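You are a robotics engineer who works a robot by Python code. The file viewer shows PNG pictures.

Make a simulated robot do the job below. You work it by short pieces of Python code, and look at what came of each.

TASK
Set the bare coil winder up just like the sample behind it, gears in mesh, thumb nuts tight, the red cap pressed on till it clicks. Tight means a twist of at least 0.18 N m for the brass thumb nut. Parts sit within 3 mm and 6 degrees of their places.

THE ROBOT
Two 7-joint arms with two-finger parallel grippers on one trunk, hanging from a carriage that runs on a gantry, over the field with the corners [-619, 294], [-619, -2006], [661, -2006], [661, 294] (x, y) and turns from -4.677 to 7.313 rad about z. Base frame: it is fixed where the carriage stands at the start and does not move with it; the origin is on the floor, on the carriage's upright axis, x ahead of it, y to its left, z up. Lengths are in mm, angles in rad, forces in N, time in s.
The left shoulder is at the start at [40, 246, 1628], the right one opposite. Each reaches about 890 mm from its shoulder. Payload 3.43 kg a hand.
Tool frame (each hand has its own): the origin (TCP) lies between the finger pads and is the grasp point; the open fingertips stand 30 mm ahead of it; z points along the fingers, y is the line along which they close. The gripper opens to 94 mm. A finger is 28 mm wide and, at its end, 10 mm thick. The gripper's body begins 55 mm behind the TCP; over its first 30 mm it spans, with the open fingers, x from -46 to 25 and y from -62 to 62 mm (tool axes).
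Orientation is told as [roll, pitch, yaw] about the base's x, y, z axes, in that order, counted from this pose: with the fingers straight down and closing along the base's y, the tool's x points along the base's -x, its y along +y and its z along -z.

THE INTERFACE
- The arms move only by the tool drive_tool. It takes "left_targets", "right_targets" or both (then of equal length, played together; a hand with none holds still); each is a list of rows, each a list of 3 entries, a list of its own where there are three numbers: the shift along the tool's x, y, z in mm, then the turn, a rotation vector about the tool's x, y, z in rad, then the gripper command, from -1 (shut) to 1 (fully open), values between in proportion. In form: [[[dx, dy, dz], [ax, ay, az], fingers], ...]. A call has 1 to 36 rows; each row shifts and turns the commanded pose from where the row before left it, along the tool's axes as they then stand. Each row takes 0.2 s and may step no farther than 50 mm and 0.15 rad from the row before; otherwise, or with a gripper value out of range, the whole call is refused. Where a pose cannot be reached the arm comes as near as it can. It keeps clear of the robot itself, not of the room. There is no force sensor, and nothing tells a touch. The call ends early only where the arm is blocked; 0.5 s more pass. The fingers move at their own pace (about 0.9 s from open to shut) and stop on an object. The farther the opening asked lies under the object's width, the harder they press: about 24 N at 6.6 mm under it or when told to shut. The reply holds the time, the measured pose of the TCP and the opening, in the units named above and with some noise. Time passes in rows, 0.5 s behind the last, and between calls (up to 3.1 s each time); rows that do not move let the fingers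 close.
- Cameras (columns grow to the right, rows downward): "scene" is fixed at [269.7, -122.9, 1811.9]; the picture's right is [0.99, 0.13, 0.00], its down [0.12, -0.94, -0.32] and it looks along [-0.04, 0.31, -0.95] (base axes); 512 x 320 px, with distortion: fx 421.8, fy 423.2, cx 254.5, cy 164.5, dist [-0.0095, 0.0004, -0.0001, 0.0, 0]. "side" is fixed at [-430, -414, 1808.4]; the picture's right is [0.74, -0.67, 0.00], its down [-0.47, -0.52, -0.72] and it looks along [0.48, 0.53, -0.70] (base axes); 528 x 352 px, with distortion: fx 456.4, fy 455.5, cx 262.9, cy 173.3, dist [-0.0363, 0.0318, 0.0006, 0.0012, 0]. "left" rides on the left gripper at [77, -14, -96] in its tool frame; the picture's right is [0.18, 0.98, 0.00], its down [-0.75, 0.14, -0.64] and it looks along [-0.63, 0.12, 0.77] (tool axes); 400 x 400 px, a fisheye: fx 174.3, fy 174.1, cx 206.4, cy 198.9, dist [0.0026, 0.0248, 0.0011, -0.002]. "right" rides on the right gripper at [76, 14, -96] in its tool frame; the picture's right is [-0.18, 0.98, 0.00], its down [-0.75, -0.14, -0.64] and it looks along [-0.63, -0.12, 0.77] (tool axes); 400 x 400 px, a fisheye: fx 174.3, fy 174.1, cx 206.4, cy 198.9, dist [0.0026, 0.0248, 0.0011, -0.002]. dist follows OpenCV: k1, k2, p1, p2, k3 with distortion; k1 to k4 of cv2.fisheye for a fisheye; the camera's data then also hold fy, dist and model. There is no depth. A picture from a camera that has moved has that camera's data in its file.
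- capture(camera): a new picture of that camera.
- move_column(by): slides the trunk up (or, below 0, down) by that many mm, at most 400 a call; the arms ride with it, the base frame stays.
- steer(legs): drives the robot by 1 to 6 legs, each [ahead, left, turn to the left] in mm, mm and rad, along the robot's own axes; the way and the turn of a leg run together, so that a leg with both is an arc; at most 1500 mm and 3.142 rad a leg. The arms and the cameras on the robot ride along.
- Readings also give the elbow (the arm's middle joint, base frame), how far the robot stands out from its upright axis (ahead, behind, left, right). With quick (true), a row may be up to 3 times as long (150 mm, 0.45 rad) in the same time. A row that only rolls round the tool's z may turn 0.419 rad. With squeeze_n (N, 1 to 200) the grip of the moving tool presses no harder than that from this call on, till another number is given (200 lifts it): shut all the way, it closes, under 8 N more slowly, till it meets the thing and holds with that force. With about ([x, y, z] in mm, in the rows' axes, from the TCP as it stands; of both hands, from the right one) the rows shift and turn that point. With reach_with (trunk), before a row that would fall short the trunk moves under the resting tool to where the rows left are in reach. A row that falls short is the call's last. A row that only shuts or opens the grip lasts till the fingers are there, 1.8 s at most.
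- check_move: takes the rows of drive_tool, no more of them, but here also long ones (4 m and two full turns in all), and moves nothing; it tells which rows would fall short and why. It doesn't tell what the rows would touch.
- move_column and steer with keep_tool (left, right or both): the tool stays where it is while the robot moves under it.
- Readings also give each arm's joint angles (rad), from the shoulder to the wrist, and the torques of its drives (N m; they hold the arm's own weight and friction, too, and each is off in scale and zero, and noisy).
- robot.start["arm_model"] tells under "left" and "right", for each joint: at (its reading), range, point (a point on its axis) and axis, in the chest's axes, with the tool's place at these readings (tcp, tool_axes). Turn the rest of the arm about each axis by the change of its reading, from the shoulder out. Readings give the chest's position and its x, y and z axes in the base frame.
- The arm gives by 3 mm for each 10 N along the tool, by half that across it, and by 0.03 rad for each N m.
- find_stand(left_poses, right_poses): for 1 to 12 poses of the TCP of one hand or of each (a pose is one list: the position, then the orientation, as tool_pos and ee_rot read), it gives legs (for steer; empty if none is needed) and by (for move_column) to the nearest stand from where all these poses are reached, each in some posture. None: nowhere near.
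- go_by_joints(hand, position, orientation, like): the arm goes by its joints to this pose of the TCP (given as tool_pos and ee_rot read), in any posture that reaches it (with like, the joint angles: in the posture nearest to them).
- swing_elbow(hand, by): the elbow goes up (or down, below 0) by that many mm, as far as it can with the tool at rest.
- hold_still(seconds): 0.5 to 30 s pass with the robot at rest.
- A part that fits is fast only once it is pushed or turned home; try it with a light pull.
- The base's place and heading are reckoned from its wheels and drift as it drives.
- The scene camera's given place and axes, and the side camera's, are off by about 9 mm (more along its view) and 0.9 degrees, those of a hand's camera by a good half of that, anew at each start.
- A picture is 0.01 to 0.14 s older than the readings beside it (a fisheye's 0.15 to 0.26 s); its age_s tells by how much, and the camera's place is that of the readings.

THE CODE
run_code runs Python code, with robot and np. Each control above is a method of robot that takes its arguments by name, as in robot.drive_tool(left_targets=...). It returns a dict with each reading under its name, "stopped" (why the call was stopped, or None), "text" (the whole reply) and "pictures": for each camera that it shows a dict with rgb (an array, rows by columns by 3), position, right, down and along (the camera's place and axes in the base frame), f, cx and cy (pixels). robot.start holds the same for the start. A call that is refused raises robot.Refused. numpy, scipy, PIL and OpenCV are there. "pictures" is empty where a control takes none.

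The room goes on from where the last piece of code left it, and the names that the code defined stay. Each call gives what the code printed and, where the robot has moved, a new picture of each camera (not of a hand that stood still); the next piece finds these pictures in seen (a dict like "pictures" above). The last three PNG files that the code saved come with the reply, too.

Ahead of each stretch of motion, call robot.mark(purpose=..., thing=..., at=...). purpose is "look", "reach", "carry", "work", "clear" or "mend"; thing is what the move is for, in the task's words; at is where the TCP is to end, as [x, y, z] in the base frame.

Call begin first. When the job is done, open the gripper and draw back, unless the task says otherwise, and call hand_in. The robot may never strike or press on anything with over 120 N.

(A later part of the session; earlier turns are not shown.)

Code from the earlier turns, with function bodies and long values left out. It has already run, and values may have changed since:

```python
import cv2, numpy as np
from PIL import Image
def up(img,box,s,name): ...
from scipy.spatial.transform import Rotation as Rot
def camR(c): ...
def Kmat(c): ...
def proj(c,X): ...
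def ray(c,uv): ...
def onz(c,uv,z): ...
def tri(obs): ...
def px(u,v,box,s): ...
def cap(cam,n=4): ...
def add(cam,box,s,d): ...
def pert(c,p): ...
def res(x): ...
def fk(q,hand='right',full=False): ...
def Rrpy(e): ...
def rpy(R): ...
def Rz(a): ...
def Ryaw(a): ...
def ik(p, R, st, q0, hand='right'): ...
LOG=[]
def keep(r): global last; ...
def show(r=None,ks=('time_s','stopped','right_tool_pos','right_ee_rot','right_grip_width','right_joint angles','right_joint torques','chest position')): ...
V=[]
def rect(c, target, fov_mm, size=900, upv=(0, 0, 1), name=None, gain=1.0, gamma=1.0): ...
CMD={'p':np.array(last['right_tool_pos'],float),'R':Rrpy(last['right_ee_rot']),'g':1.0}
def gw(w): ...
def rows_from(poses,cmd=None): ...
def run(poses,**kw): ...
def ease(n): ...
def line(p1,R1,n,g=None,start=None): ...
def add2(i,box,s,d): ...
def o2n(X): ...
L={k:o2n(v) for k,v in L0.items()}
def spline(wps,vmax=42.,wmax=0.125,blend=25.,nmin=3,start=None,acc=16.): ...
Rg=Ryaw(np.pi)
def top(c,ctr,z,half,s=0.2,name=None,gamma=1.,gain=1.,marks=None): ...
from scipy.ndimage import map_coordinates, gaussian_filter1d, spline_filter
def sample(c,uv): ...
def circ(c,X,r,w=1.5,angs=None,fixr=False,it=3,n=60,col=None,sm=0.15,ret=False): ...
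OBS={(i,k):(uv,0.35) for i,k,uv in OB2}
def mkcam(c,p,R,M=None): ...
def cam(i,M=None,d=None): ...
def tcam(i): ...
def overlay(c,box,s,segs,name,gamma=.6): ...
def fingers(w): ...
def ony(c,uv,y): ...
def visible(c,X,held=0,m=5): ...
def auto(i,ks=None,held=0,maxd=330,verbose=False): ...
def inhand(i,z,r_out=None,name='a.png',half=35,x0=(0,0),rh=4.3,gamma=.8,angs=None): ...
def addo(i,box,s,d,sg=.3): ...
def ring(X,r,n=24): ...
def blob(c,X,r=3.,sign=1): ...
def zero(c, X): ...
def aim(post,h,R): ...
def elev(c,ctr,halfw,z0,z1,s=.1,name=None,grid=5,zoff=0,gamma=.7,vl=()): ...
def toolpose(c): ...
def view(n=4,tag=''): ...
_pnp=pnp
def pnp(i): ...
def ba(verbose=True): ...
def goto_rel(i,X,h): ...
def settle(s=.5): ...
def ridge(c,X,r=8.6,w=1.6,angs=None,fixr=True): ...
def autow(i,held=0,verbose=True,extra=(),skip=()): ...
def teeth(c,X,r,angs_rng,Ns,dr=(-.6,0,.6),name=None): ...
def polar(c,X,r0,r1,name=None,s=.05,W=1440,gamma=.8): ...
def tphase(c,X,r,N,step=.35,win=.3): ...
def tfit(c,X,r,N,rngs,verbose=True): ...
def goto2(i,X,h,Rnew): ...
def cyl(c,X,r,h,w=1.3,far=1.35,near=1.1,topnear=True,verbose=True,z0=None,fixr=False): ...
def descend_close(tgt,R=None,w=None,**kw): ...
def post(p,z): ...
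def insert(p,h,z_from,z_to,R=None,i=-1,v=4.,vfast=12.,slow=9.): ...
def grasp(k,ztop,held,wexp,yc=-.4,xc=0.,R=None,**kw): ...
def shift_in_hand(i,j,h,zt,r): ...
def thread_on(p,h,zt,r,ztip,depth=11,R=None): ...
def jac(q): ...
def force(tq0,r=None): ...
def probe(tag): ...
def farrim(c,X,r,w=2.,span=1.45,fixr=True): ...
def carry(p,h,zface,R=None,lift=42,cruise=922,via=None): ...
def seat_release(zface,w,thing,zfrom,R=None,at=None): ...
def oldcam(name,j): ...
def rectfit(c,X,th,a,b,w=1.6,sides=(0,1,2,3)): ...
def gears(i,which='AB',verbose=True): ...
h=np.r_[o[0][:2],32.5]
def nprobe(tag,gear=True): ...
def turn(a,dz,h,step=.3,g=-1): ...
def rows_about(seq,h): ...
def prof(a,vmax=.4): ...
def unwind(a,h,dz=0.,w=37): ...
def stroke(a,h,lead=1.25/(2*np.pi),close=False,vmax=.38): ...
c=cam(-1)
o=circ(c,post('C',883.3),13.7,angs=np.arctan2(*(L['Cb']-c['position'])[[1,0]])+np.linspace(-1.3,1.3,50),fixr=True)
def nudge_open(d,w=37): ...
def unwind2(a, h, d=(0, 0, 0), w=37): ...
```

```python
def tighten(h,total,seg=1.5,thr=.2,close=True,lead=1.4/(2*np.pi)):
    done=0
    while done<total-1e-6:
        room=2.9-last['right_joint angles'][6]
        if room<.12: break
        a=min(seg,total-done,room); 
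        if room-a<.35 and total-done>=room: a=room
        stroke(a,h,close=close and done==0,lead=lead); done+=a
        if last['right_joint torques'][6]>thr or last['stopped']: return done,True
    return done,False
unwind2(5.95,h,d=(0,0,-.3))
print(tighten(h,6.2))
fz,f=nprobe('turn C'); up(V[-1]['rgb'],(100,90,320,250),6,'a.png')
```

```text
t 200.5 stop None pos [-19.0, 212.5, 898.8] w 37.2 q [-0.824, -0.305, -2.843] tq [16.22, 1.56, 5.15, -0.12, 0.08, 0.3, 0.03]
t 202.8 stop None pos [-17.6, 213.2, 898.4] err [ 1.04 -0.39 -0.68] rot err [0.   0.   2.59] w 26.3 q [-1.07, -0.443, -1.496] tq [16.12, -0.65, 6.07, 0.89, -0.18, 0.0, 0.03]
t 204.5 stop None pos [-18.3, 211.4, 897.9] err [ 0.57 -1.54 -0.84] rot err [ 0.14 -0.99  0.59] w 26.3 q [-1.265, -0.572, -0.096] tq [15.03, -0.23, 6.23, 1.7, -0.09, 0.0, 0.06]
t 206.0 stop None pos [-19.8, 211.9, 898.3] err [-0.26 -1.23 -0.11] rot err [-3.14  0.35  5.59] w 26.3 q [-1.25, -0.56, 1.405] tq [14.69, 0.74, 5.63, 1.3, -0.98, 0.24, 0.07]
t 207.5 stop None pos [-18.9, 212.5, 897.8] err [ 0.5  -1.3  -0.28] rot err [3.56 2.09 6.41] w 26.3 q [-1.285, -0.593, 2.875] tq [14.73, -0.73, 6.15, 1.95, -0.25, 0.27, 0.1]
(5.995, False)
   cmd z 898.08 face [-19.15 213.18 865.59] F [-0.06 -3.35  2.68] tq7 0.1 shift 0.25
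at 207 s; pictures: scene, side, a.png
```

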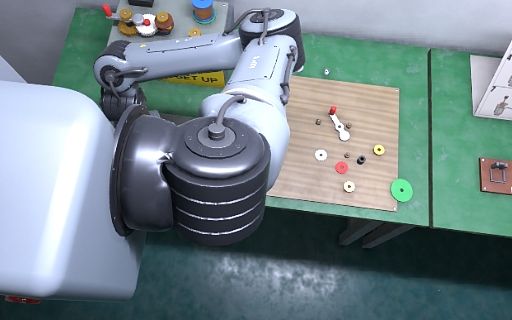

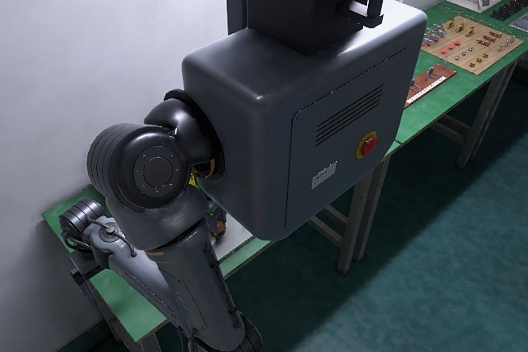

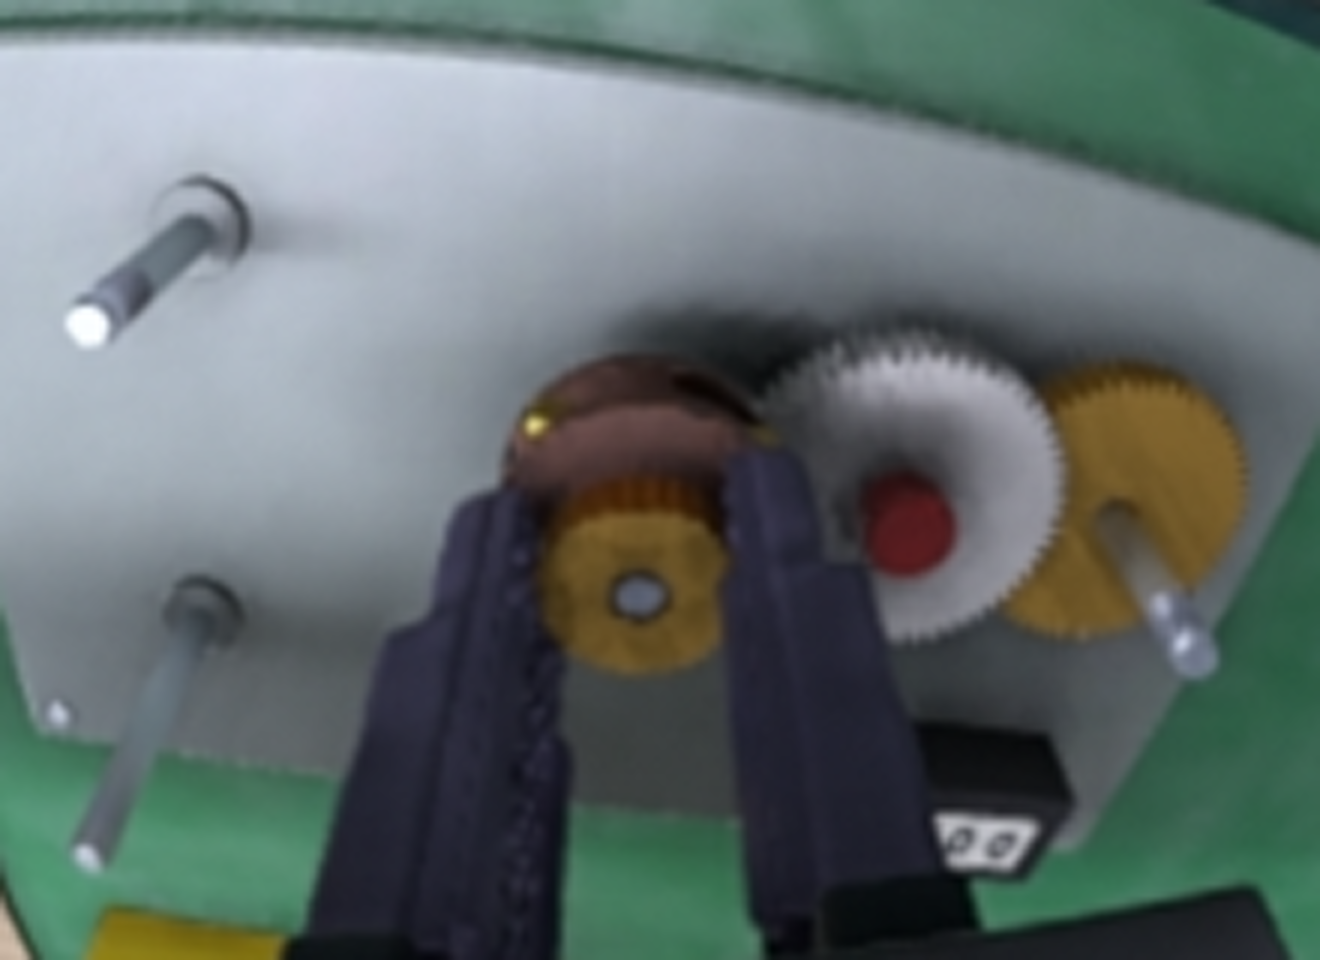

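```python
unwind2(3.4,h,d=(0,0,0))
res_=tighten(h,3.6,seg=.7); print(res_)
fz,f=nprobe('turn C'); up(V[-1]['rgb'],(100,90,320,250),6,'a.png')
```

```text
t 210.6 stop None pos [-19.2, 212.9, 898.3] w 37.3 q [-0.962, -0.377, -0.328] tq [15.85, 0.12, 5.69, 0.54, 0.06, 0.17, 0.09]
t 212.2 stop None pos [-19.1, 213.0, 898.1] err [-0.09  0.11  0.18] rot err [0.   0.   1.59] w 27.1 q [-1.08, -0.447, 0.3] tq [15.81, -0.6, 6.32, 0.67, -0.14, 0.04, 0.11]
t 213.2 stop None pos [-19.1, 213.0, 898.0] err [0.26 0.05 0.24] rot err [ 0.66 -0.76  5.59] w 27.1 q [-1.169, -0.499, 0.955] tq [15.13, -0.75, 6.53, 1.31, 0.1, 0.16, 0.01]
t 214.1 stop None pos [-19.0, 213.0, 898.0] err [ 0.58 -0.22  0.39] rot err [ 0.01 -1.    1.59] w 26.8 q [-1.265, -0.569, 1.602] tq [14.9, -0.95, 6.45, 1.49, -0.13, 0.12, 0.11]
t 215.1 stop None pos [-19.1, 212.7, 898.3] err [ 0.48 -0.87  0.85] rot err [ 0.91 -2.04  4.41] w 27.0 q [-1.244, -0.555, 2.309] tq [14.63, -0.56, 6.29, 1.85, 0.19, 0.09, 0.19]
t 216.1 stop None pos [-18.8, 212.7, 898.5] err [ 0.6  -1.1   1.18] rot err [-2.01 -3.74  2.41] w 26.8 q [-1.314, -0.606, 2.864] tq [14.52, -1.55, 6.55, 1.89, 0.08, 0.19, 0.17]
(3.3909999999999996, False)
   cmd z 897.32 face [-18.62 212.6  865.48] F [-1.6  -3.29  2.13] tq7 0.17 shift -0.25
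at 216 s; pictures: scene, side, a.png
```

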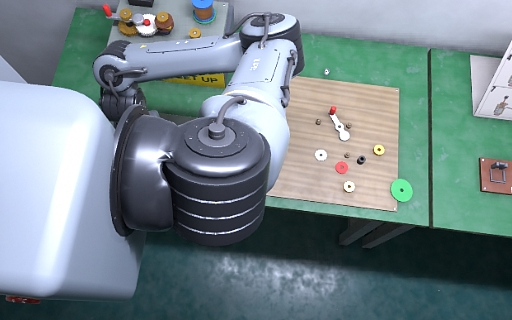

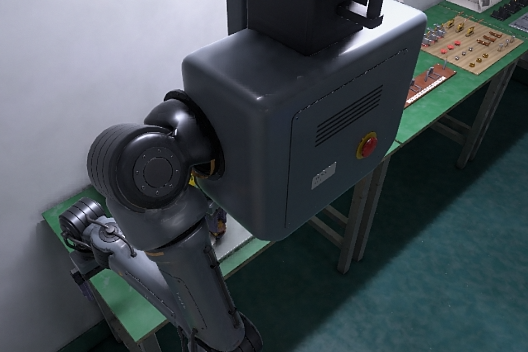

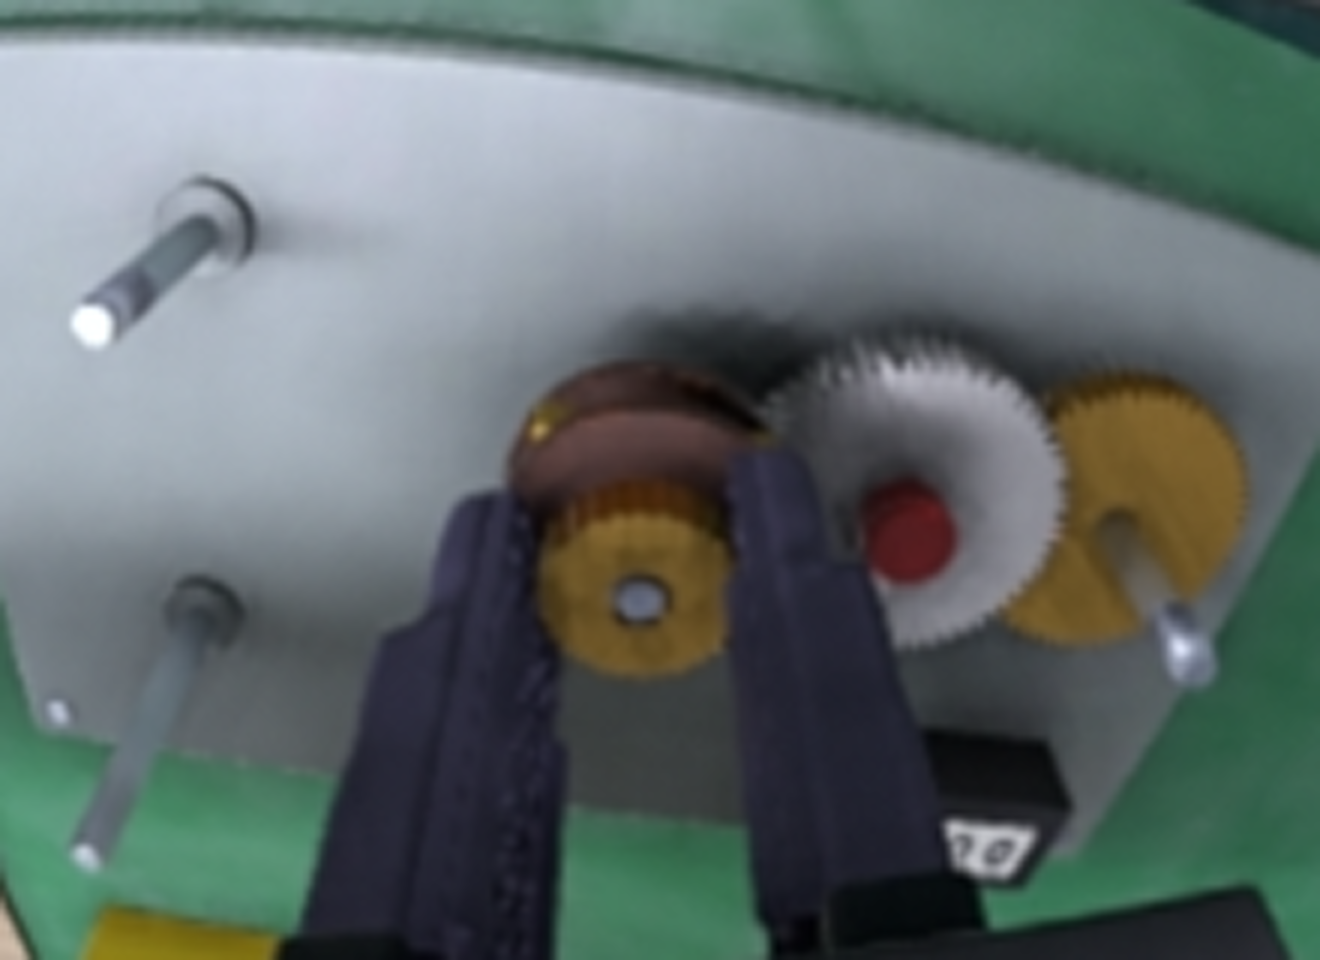

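```python
print([ (round(l['right_joint angles'][6],1),l['right_joint torques'][6]) for l in LOG[-24:]])
base=np.array([(l['right_joint angles'][6],l['right_joint torques'][6]) for l in LOG[2:-28]]); print(base[:,1].mean(),base[:,1].std(),np.polyfit(base[:,0],base[:,1],1))
for k in range(3):
    settle(); print(last['right_joint torques'],last['right_ee_rot'],last['right_grip_width'])
```

```text
[(-2.6, 0.06), (-2.6, 0.01), (-2.6, -0.02), (-2.6, -0.03), (-1.3, 0.07), (0.8, -0.01), (2.8, 0.08), (-2.7, 0.0), (0.0, 0.03), (2.8, 0.09), (-2.9, -0.02), (-0.1, 0.07), (2.8, 0.09), (-2.8, 0.03), (-1.5, 0.03), (-0.1, 0.06), (1.4, 0.07), (2.9, 0.1), (-0.3, 0.09), (0.3, 0.11), (1.0, 0.01), (1.6, 0.11), (2.3, 0.19), (2.9, 0.17)]
0.03079207920792079 0.040679456179782386 [-0.02  0.06]
[14.86, -1.89, 6.22, 1.93, -0.27, 0.2, 0.17] [-0.003, 0.003, 1.865] 26.7
[15.28, -1.87, 6.01, 1.96, 0.0, 0.14, -0.14] [-0.003, 0.003, 1.865] 26.7
[14.87, -0.85, 6.4, 2.37, 0.19, 0.26, -0.03] [-0.003, 0.003, 1.865] 26.7
at 218 s; pictures: scene, side
```

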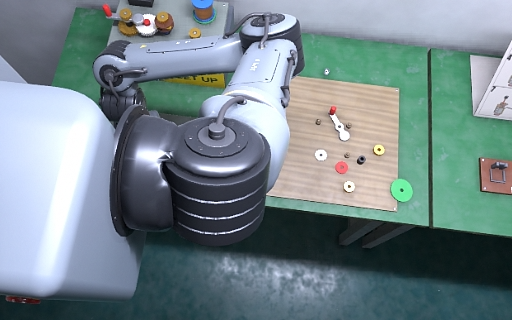

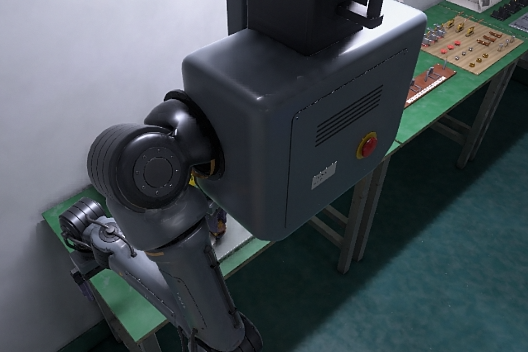

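```python
for k in range(5):
    rows_about([(0,.024,-1)],h)
    if last['right_joint torques'][6]>.3: break
c=view(6,'twist C'); up(V[-1]['rgb'],(160,150,260,220),12,'a.png'); up(V[-2]['rgb'],(160,150,260,220),12,'b.png')
```

```text
t 218.0 stop None pos [-18.8, 212.7, 898.5] err [ 0.59 -1.11  1.18] rot err [-0.69 -1.23  9.41] w 26.7 q [-1.316, -0.607, 2.88] tq [14.33, -0.94, 6.43, 1.8, -0.02, 0.16, 0.18]
t 218.5 stop None pos [-18.8, 212.8, 898.6] err [ 0.58 -1.01  1.28] rot err [-1.2  -3.4   8.41] w 26.5 q [-1.319, -0.609, 2.904] tq [14.34, -0.75, 6.37, 1.89, -0.04, 0.21, 0.16]
t 218.9 stop None pos [-18.8, 212.9, 898.6] err [ 0.57 -0.92  1.28] rot err [-0.53 -2.17  8.41] w 26.4 q [-1.323, -0.611, 2.927] tq [14.36, -1.13, 6.44, 2.18, -0.11, 0.18, 0.12]
t 219.3 stop None pos [-18.8, 212.9, 898.6] err [ 0.56 -0.93  1.28] rot err [-1.96 -0.39  4.41] w 26.5 q [-1.325, -0.614, 2.953] tq [14.39, -0.91, 6.21, 2.07, -0.11, 0.19, 0.06]
t 219.7 stop None pos [-18.7, 212.8, 898.6] err [ 0.65 -1.03  1.28] rot err [-0.46 -3.13  7.41] w 26.5 q [-1.328, -0.616, 2.971] tq [14.3, -0.91, 6.45, 1.99, -0.02, 0.19, 0.19]
at 220 s; pictures: scene, right, side, a.png, b.png
```

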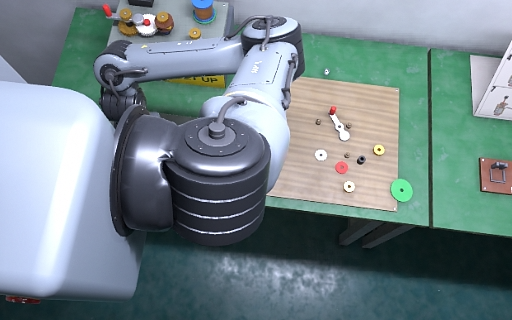

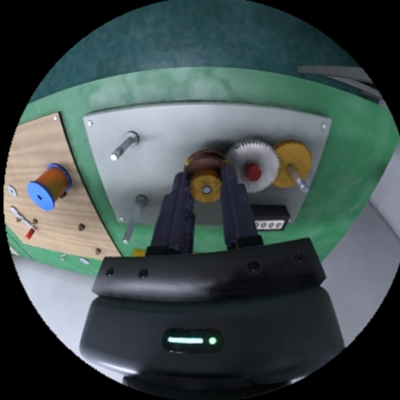

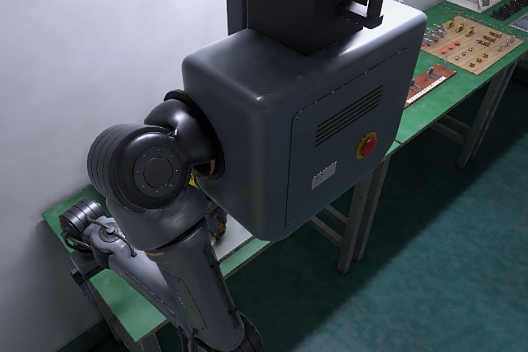

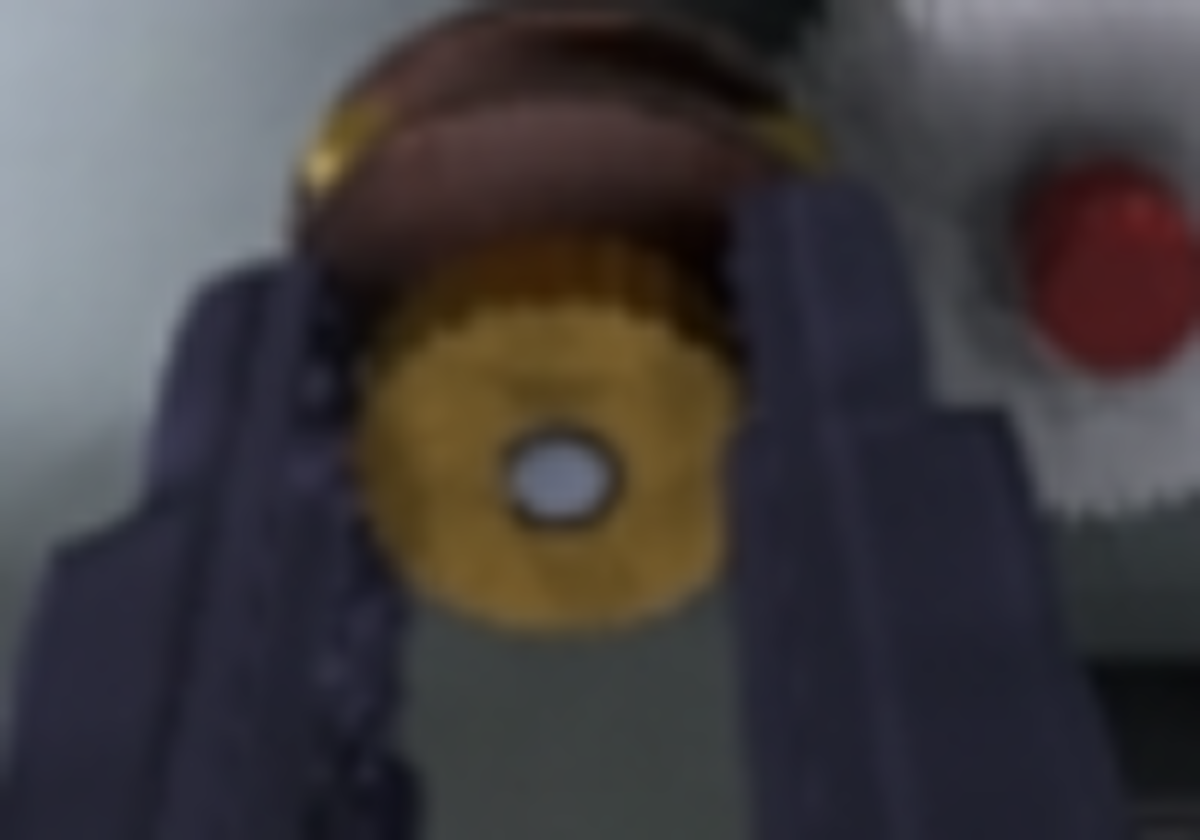

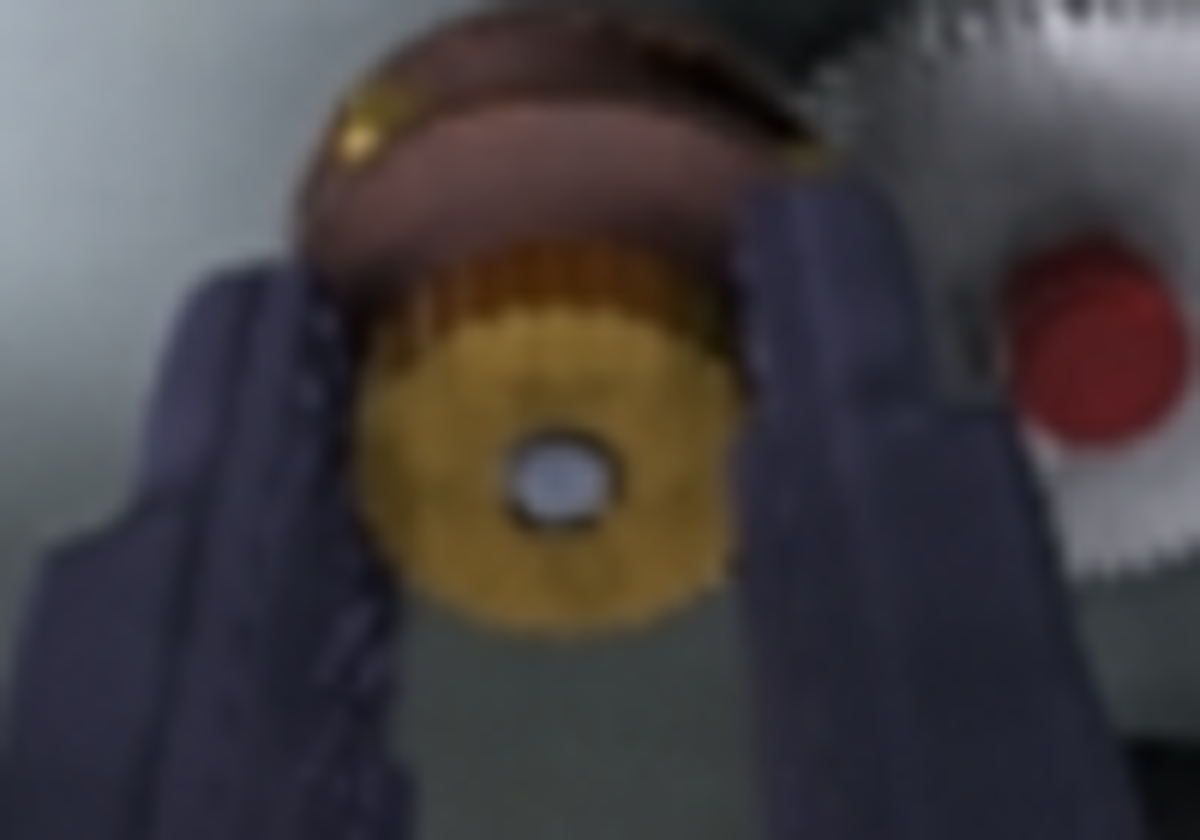

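```python
c=cam(22); X=circ(c,L['nut2'],4.3)[0]
c4=cam(4); X4=circ(c4,L['nut3'],4.3)[0]
print({N:v for N,v in teeth(c4,X4,13.6,[(-3.1,3.1)],range(20,50),dr=(-.3,0,.3)).items() if v[0]>1.5})
ids=[i for i,c in enumerate(V) if c['tag'] in ('turn C','twist C','unwound C','low C nut')]
strips=[]
for i in ids:
    cc=tcam(i); o=circ(cc,[0,-.2,19.0],4.2,w=1.5); X=o[0] if o else np.array([0,-.2,19.])
    strips.append(polar(cc,X,11,18,s=.07,gamma=.6)[:,360:1080]); print(i,V[i]['tag'],X,V[i]['w'])
Image.fromarray(cv2.resize(np.vstack(strips),None,fx=1.6,fy=1.2)).save('a.png')
Image.fromarray(polar(c4,X4,11,18,s=.05)).save('b.png')
```

```text
{20: (np.float64(3.07), np.float64(0.266)), 22: (np.float64(1.74), np.float64(0.478)), 24: (np.float64(2.78), np.float64(-0.454)), 26: (np.float64(3.74), np.float64(-0.212)), 27: (np.float64(4.43), np.float64(0.328)), 28: (np.float64(19.09), np.float64(-0.105)), 29: (np.float64(1.61), np.float64(0.385)), 30: (np.float64(2.35), np.float64(0.155)), 32: (np.float64(1.66), np.float64(0.428)), 33: (np.float64(3.06), np.float64(-0.04)), 35: (np.float64(1.51), np.float64(-0.361))}
73 low C nut [ 0.87 -0.1  19.  ] 27.0
79 turn C [ 1.11 -0.02 19.  ] 27.0
80 turn C [ 1.44 -0.42 19.  ] 27.0
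81 turn C [ 0.83  0.04 19.  ] 27.0
82 unwound C [ 0.6   0.44 19.  ] 36.7
83 turn C [ 0.43 -0.12 19.  ] 26.9
84 turn C [ 0.39  0.02 19.  ] 26.6
85 turn C [ 0.3  -0.31 19.  ] 26.3
86 turn C [-0.49 -0.19 19.  ] 26.8
87 twist C [-0.3  -0.34 19.  ] 26.5
at 220 s; pictures: a.png, b.png
```

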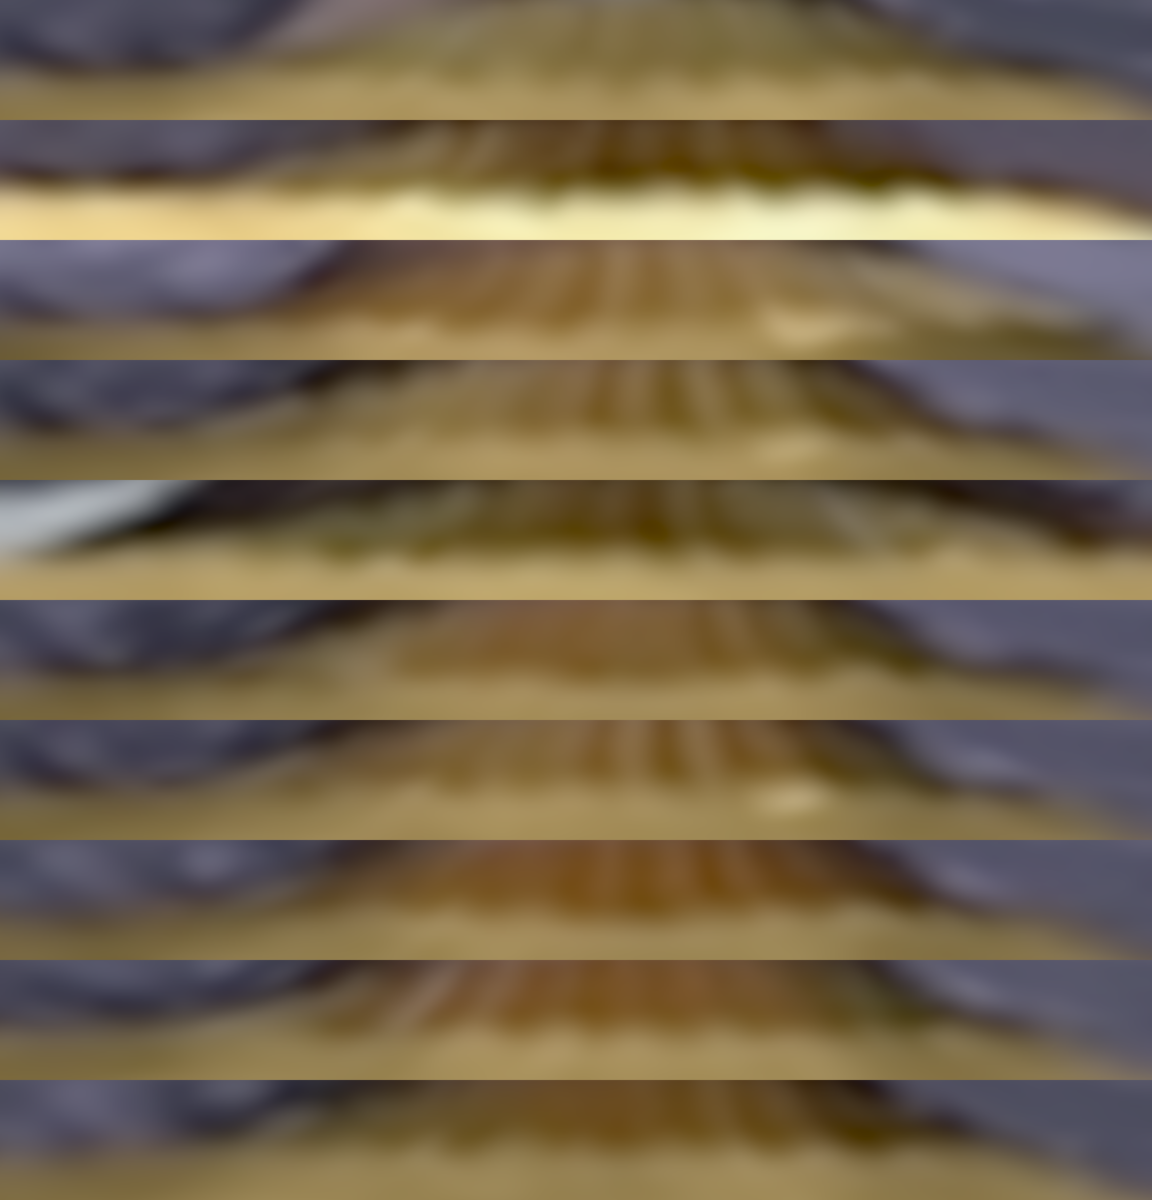

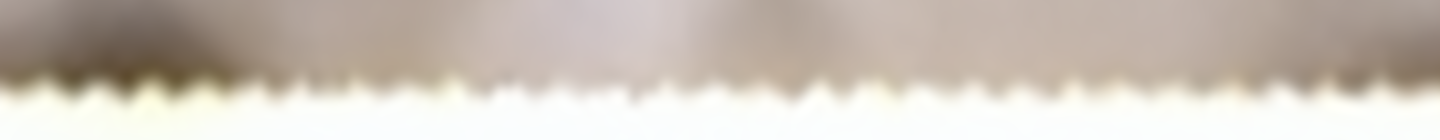

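```python
h=np.array([0,-.2,32.5])
unwind2(.7,h,d=(0,0,-.3)); z0=[last['right_joint torques'][6]]
rows_about([(0,0,-1)],h); z0.append(last['right_joint torques'][6]); print(z0)
c=view(4,'regrip C'); T=[]
import io,contextlib
for k in range(14):
    with contextlib.redirect_stdout(io.StringIO()): rows_about([(0,.004,-1)],h)
    T.append((last['time_s'],last['right_joint angles'][6],last['right_joint torques'][6],last['right_grip_width'],last['right_joint torques'][4],last['right_joint torques'][5]))
for t in T: print(t)
c=view(4,'regrip C2')
```

```text
t 221.6 stop None pos [-18.7, 212.5, 898.0] w 37.5 q [-1.243, -0.559, 2.316] tq [15.13, -1.53, 5.96, 1.84, -0.13, 0.27, 0.02]
t 222.3 stop None pos [-18.7, 212.4, 898.0] err [ 0.58 -1.31  0.98] rot err [ 1.41  0.12 -0.59] w 27.0 q [-1.243, -0.559, 2.321] tq [14.99, -1.05, 6.26, 1.92, -0.11, 0.19, 0.08]
[0.02, 0.08]
(222.6, 2.321, 0.05, 26.9, 0.07, 0.26)
(222.9, 2.323, 0.04, 26.9, -0.27, 0.03)
(223.2, 2.327, 0.23, 27.0, 0.01, 0.19)
(223.5, 2.328, 0.24, 26.7, -0.17, 0.18)
(223.8, 2.332, 0.18, 26.7, -0.01, 0.19)
(224.2, 2.337, 0.2, 26.7, 0.0, 0.2)
(224.5, 2.337, 0.24, 26.7, -0.09, 0.12)
(224.8, 2.34, 0.19, 26.7, -0.05, 0.2)
(225.1, 2.346, 0.17, 26.7, -0.07, 0.15)
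(225.6, 2.351, 0.11, 26.7, 0.24, 0.03)
(226.0, 2.356, 0.17, 26.7, -0.15, 0.05)
(226.3, 2.358, 0.24, 26.7, -0.07, 0.1)
(226.7, 2.363, 0.15, 26.7, -0.08, 0.13)
(227.0, 2.365, 0.15, 26.7, -0.12, 0.14)
at 227 s; pictures: scene, right, side
```

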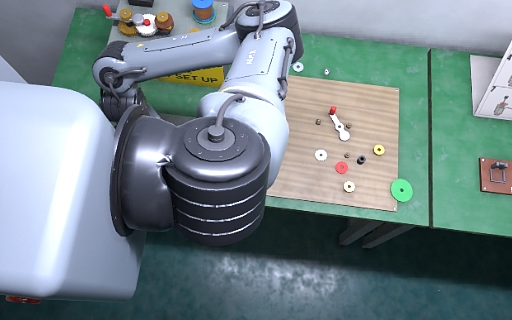

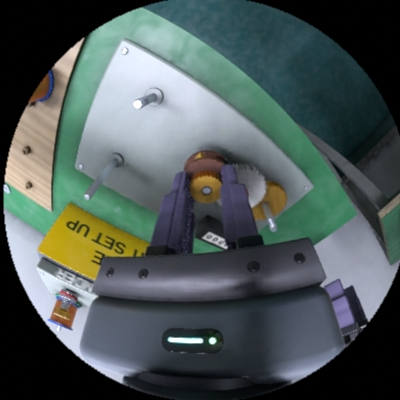

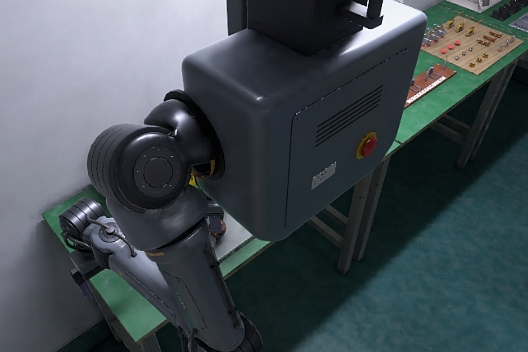

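```python
def knurl(i,z=19.0,x0=(0,-.2)):
    cc=tcam(i); o=circ(cc,[x0[0],x0[1],z],13.6,angs=np.r_[np.linspace(-.7,.7,40),np.linspace(2.5,3.8,30)],fixr=True,w=1.5); X=o[0].copy(); X[1]=x0[1] if V[i]['w']<30 else X[1]
    # radial edge position round the near side -> phase of the 28 ridges
    a=np.arange(-.9,.9,.01); rr=np.arange(12,15.2,.05); pts=X+np.stack([np.cos(a)[:,None]*rr,np.sin(a)[:,None]*rr,0*a[:,None]*rr],-1)
    I=sample(cc,proj(cc,pts.reshape(-1,3))).reshape(len(a),-1,3)[...,1]; I=I/np.maximum(gaussian_filter1d(I[:,0],15),1)[:,None]
    s=I[:,20:45].mean(1); s=s-gaussian_filter1d(s,14,mode='nearest'); w=np.hanning(len(a)); zc=(s*w*np.exp(28j*a)).sum()/w.sum()
    ph=np.angle(zc)/2/np.pi; R=V[i]['cmdR']; yaw=np.arctan2(R[1,0],R[0,0])
    return X.round(2),round(abs(zc),3),'tool phase %.2f'%ph,'world phase %.2f'%((yaw*28/2/np.pi-ph)%1),'yaw %.3f'%yaw
for i in (73,78,79,80,81,82,83,84,85,86,87,88,89): print(i,V[i]['tag'],knurl(i))
```

```text
73 low C nut (array([ 0.7, -0.2, 19. ]), np.float64(0.021), 'tool phase 0.15', 'world phase 0.68', 'yaw -1.833')
78 nut step (array([ 1.11, -0.2 , 19.  ]), np.float64(0.02), 'tool phase 0.07', 'world phase 0.76', 'yaw -1.833')
79 turn C (array([ 1.03, -0.2 , 19.  ]), np.float64(0.022), 'tool phase 0.13', 'world phase 0.02', 'yaw 2.950')
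80 turn C (array([ 1.35, -0.2 , 19.  ]), np.float64(0.022), 'tool phase 0.26', 'world phase 0.53', 'yaw 0.850')
81 turn C (array([ 0.84, -0.2 , 19.  ]), np.float64(0.014), 'tool phase 0.01', 'world phase 0.60', 'yaw -1.209')
82 unwound C (array([ 0.56,  0.73, 19.  ]), np.float64(0.021), 'tool phase 0.49', 'world phase 0.75', 'yaw -1.742')
83 turn C (array([ 0.26, -0.2 , 19.  ]), np.float64(0.01), 'tool phase 0.46', 'world phase 0.04', 'yaw -1.234')
84 turn C (array([ 0.95, -0.2 , 19.  ]), np.float64(0.017), 'tool phase -0.07', 'world phase 0.53', 'yaw -1.243')
85 turn C (array([ 0.32, -0.2 , 19.  ]), np.float64(0.018), 'tool phase 0.41', 'world phase 0.85', 'yaw -1.288')
86 turn C (array([-0.38, -0.2 , 19.  ]), np.float64(0.03), 'tool phase -0.24', 'world phase 0.54', 'yaw -1.279')
87 twist C (array([ 0.01, -0.2 , 19.  ]), np.float64(0.021), 'tool phase 0.05', 'world phase 0.72', 'yaw -1.399')
88 regrip C (array([-0.61, -0.2 , 19.  ]), np.float64(0.029), 'tool phase 0.01', 'world phase 0.88', 'yaw -0.699')
89 regrip C2 (array([-0.67, -0.2 , 19.  ]), np.float64(0.029), 'tool phase -0.18', 'world phase 0.82', 'yaw -0.755')
at 227 s; pictures: none, as the robot has not moved
```

```python
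T=[]
for k in range(15):
    with contextlib.redirect_stdout(io.StringIO()): rows_about([(0,.036,-1)],h)
    T.append((last['time_s'],last['right_joint angles'][6],last['right_joint torques'][6],last['right_grip_width'],last['right_joint torques'][4],last['right_joint torques'][5]))
    if sum(t[2]>.29 for t in T)>=2: break
for t in T: print(t)
c=view(4,'regrip C3'); print(knurl(len(V)-1))
```

```text
(227.5, 2.398, 0.11, 26.6, -0.2, -0.12)
(228.0, 2.431, 0.13, 26.6, -0.21, 0.08)
(228.5, 2.466, 0.16, 26.4, -0.15, 0.1)
(229.0, 2.496, 0.22, 26.4, 0.04, 0.22)
(229.4, 2.529, 0.31, 26.4, 0.07, 0.51)
(229.9, 2.559, 0.4, 26.4, 0.11, 0.26)
(array([-0.34, -0.2 , 19.  ]), np.float64(0.023), 'tool phase -0.01', 'world phase 0.69', 'yaw -0.971')
at 230 s; pictures: scene, right, side
```

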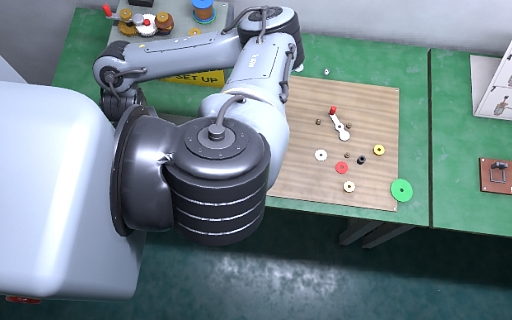

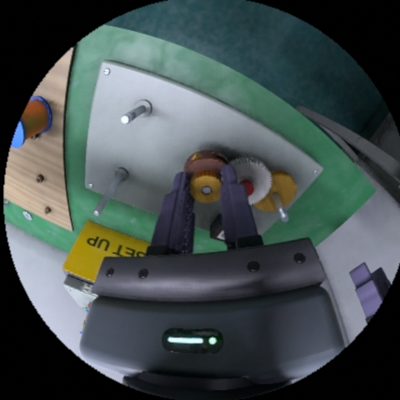

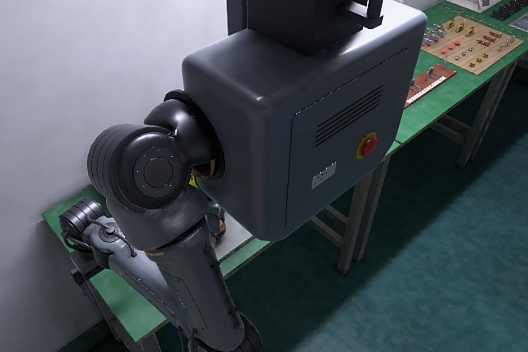

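```python
robot.mark(purpose='clear',thing='brass thumb nut on the spindle',at=[-19,213,940])
p0=CMD['p'].copy(); R=CMD['R']; run([(p0,R,gw(38))]); c=view(6,'released nutC'); autow(-1,held=14,verbose=False); gears(-1); pnp(-1)
top(cam(-1),post('C',861),861,34,.085,'b.png',gamma=.6,marks=[(*L['Cb'][:2],22)]+[(L['Cb'][0]+a*18,L['Cb'][1]+b*15,.6) for a in (-1,1) for b in (-1,1)])
t=L['spL']; print(t)
robot.mark(purpose='reach',thing='long black spacer',at=[t[0],t[1],842])
ps=spline([(p0+[0,0,36],R,gw(38)),([90,224,942],Ryaw(np.pi-.65),gw(30)),([330,246,922],Ryaw(np.pi-.2),gw(30)),([t[0],t[1],878],Rg,gw(30))],blend=32)
r=run(ps); settle(); c=view(6,'hover spL'); print(auto(-1,verbose=True)); ba(); c=cam(-1); print(L['spL']); p=cyl(c,L['spL'],8.9,20,z0=805.5)
top(c,L['spL'],L['spL'][2],30,.075,'a.png',gamma=.6,marks=[(*L['spL'][:2],4.3),(*L['spL'][:2],8.9)]);
```

```text
t 230.7 stop None pos [-18.8, 212.5, 898.1] err [ 0.52 -1.25  1.08] rot err(mrad) [0.82 0.57 5.41] w 38.3 q7 2.567 tq [14.64, -0.74, 6.18, 1.94, -0.02, 0.26, 0.08]
[502.92 262.05 825.61]
t 234.3 stop None pos [503.7, 262.1, 878.3] err [0.78 0.05 0.3 ] rot err(mrad) [-3.   -1.    2.59] w 30.5 q7 0.234 tq [10.51, 8.2, 4.91, -1.11, 0.05, 0.13, 0.08]
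green [-0.05  0.01  0.  ] 4.28 0.14 1.0 True
nut2 [-0.09  0.03  0.  ] 4.19 0.09 1.0 True
nut3 [-0.14 -0.24  0.  ] 4.11 0.09 1.0 True
spL [0.28 0.08 0.  ] 4.21 0.1 1.0 True
w1 [ 0.01 -0.05  0.  ] 4.12 0.1 1.0 True
['green', 'nut2', 'nut3', 'spL', 'w1']
rms 0.59 mount [6.22 1.01 2.66] [ 0.64  3.98 -4.37] sd [0.25 0.24 0.92] [0.72 0.79 0.85]
79 turn C [-0.69  0.06  0.15] [ 0.45 -0.57 20.05] px 0.22 []
82 unwound C [ 0.26  0.29 -0.77] [-0.12 -0.25 -0.49] px 0.11 []
84 turn C [ 0.06  0.28 -0.99] [-0.24 -1.73 17.46] px 0.2 []
91 released nutC [-0.17 -0.04 -0.53] [-0.95  0.49  0.17] px 0.11 []
92 hover spL [-0.32  0.59 -0.  ] [ 0.35 -0.1  -0.35] px 0.06 []
[503.11 262.06 825.55]
cyl [502.96 262.02   8.76  19.94] 0.14 [40, 17, 30]
at 235 s; pictures: scene, right, side, b.png, a.png
```

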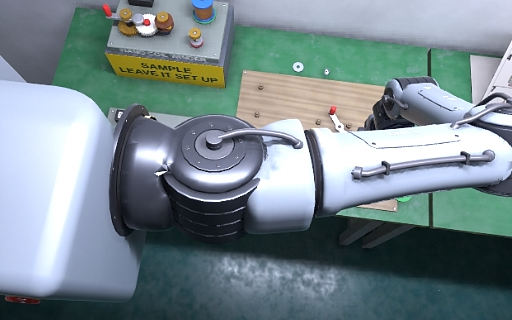

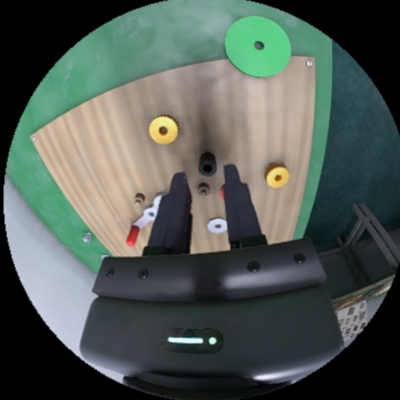

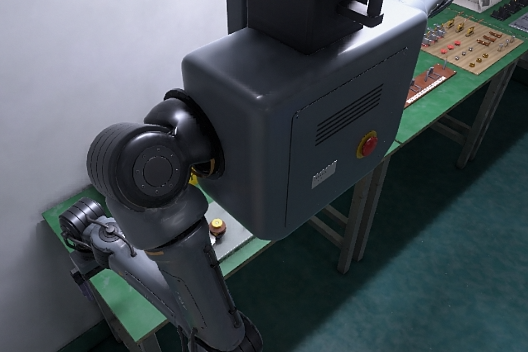

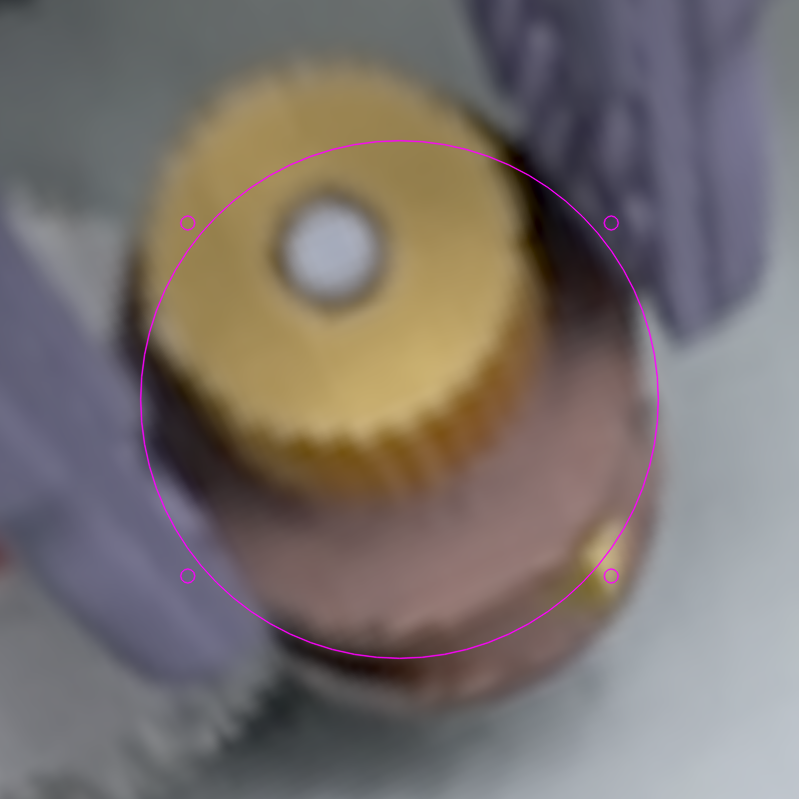

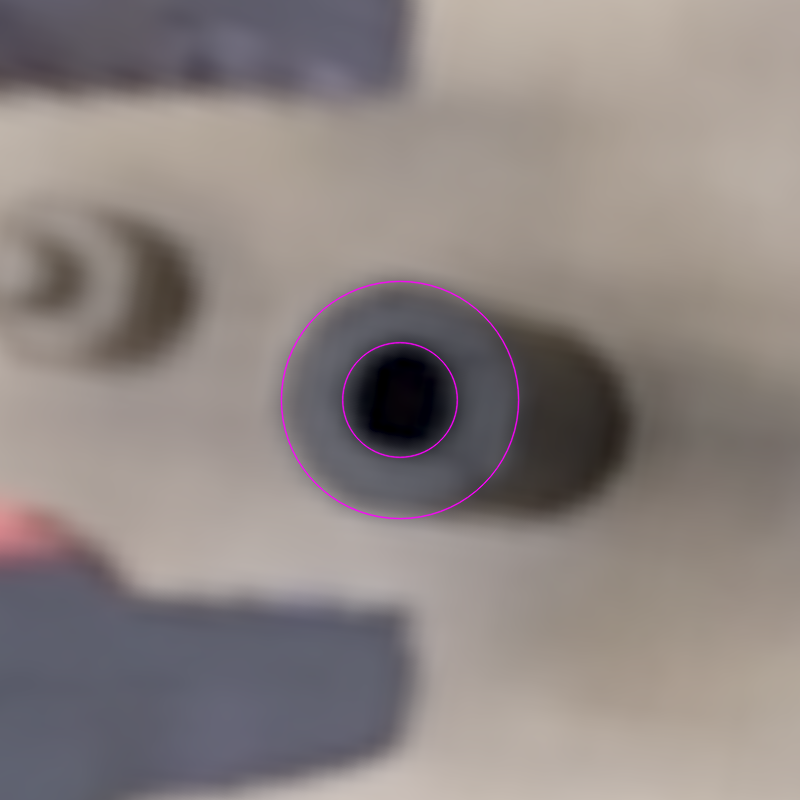

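```python
bad={i for i,c in enumerate(V) if c['tag'] in ('turn C','unwound C','cap step','nut step','twist C','regrip C','regrip C2','regrip C3')}
def wcam(i):
    """pose of a view by pictures alone (loose prior)"""
    i=i%len(V); autow(i,held=14,verbose=False); gears(i,verbose=False); _pnp(i,1.5,.02); c=cam(i)
    for k in [k for k in OBS if k[0]==i and i in bad]: OBS.pop(k)
    return c
tiles=[]
for i in (70,73,81,83,86,87,88,91):
    c=wcam(i); im=top(c,post('C',861),861,30,.15,None,gamma=.55,marks=[(L['Cb'][0]+a*18,L['Cb'][1]+b*15,.8) for a in (-1,1) for b in (-1,1)]); cv2.putText(im,str(i),(3,15),0,.6,(255,0,0),1); tiles.append(im)
Image.fromarray(np.vstack([np.hstack(tiles[:4]),np.hstack(tiles[4:])])).save('a.png')
for k in [k for k in OBS if k[0] in bad]: OBS.pop(k)
ba()
```

```text
rms 0.47 mount [6.05 1.19 2.75] [ 1.62  4.28 -3.92] sd [0.36 0.36 0.95] [0.86 0.9  0.88]
70 released second brown disc [ 0.08 -0.23  0.2 ] [-0.06 -0.21 -0.09] px 0.06 []
71 hover nut1 [ 0.38 -0.13 -0.13] [ 0.13 -0.4   0.25] px 0.15 []
73 low C nut [-0.43 -0.09 -1.11] [ 0.66  1.39 -2.05] px 0.15 []
91 released nutC [-0.31  0.   -0.45] [-0.79  0.79 -0.24] px 0.11 []
92 hover spL [-0.34  0.54  0.03] [ 0.32 -0.08 -0.33] px 0.06 []
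at 235 s; pictures: a.png
```

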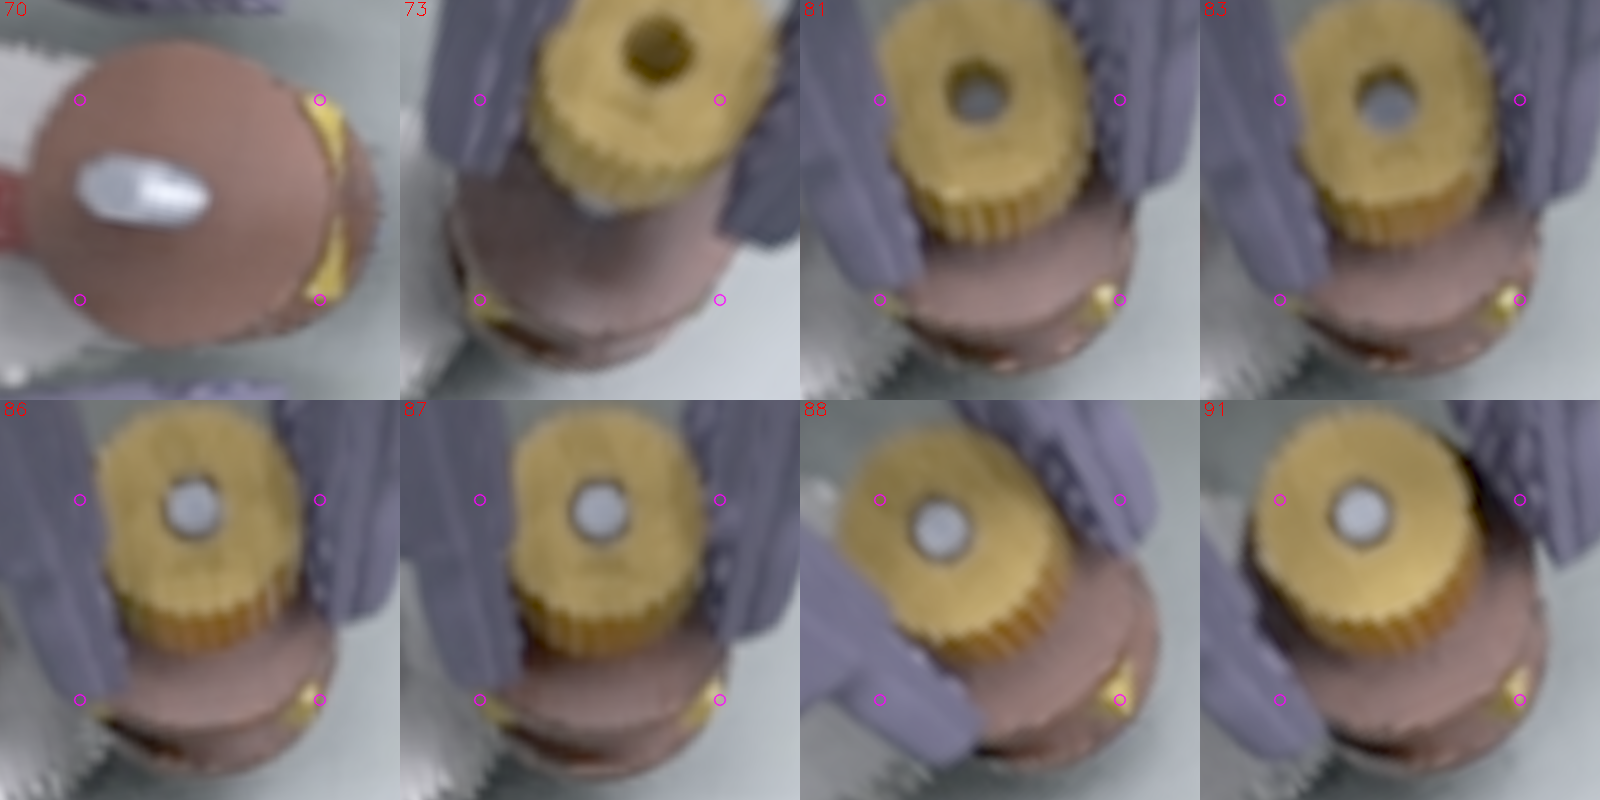

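```python
Image.fromarray(cam(-1)['rgb']).resize((800,800),Image.LANCZOS).save('/tmp/a.png')
```

```text
at 235 s; pictures: a.png
```

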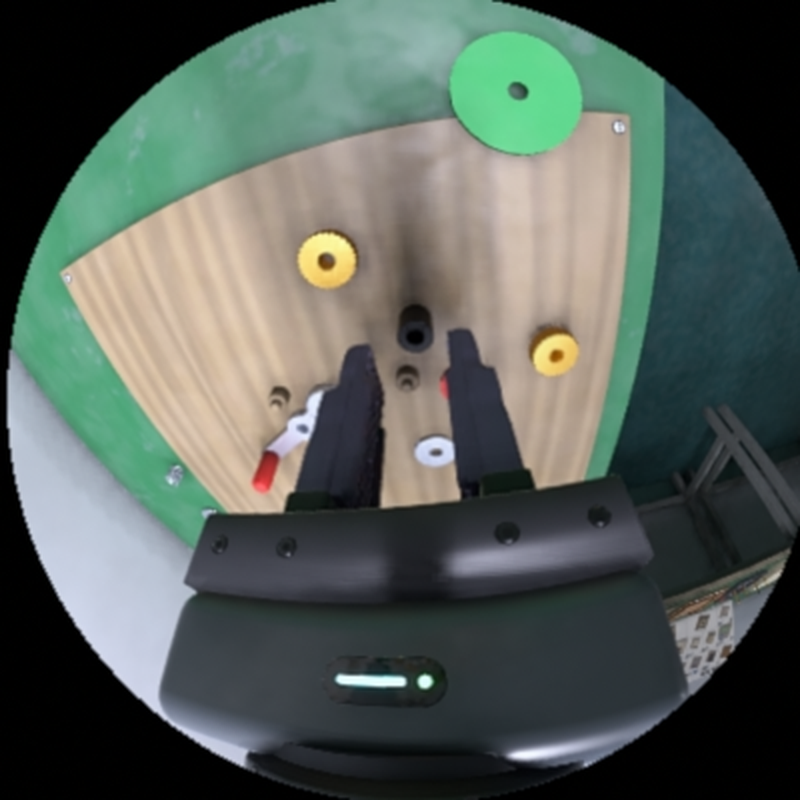

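```python
print(auto(-1)); c=cam(-1); print(c['tp'],L['spL'],circ(c,L['spL'],4.3), cyl(c,L['spL'],8.85,20))
top(c,L['spL'],825.5,30,.08,'a.png',gamma=.5,marks=[(*L['spL'][:2],8.85)])
```

```text
['green', 'nut2', 'nut3', 'spL', 'w1']
cyl [502.76 261.97   8.76  19.97] 0.15 [40, 17, 30]
[502.98 262.78 878.54] [502.99 262.01 825.5 ] (array([503.13, 262.05, 825.5 ]), np.float64(4.210145340102473), 0.09866906063419867, np.float64(1.0)) [502.76 261.97   8.76  19.97]
at 235 s; pictures: a.png
```

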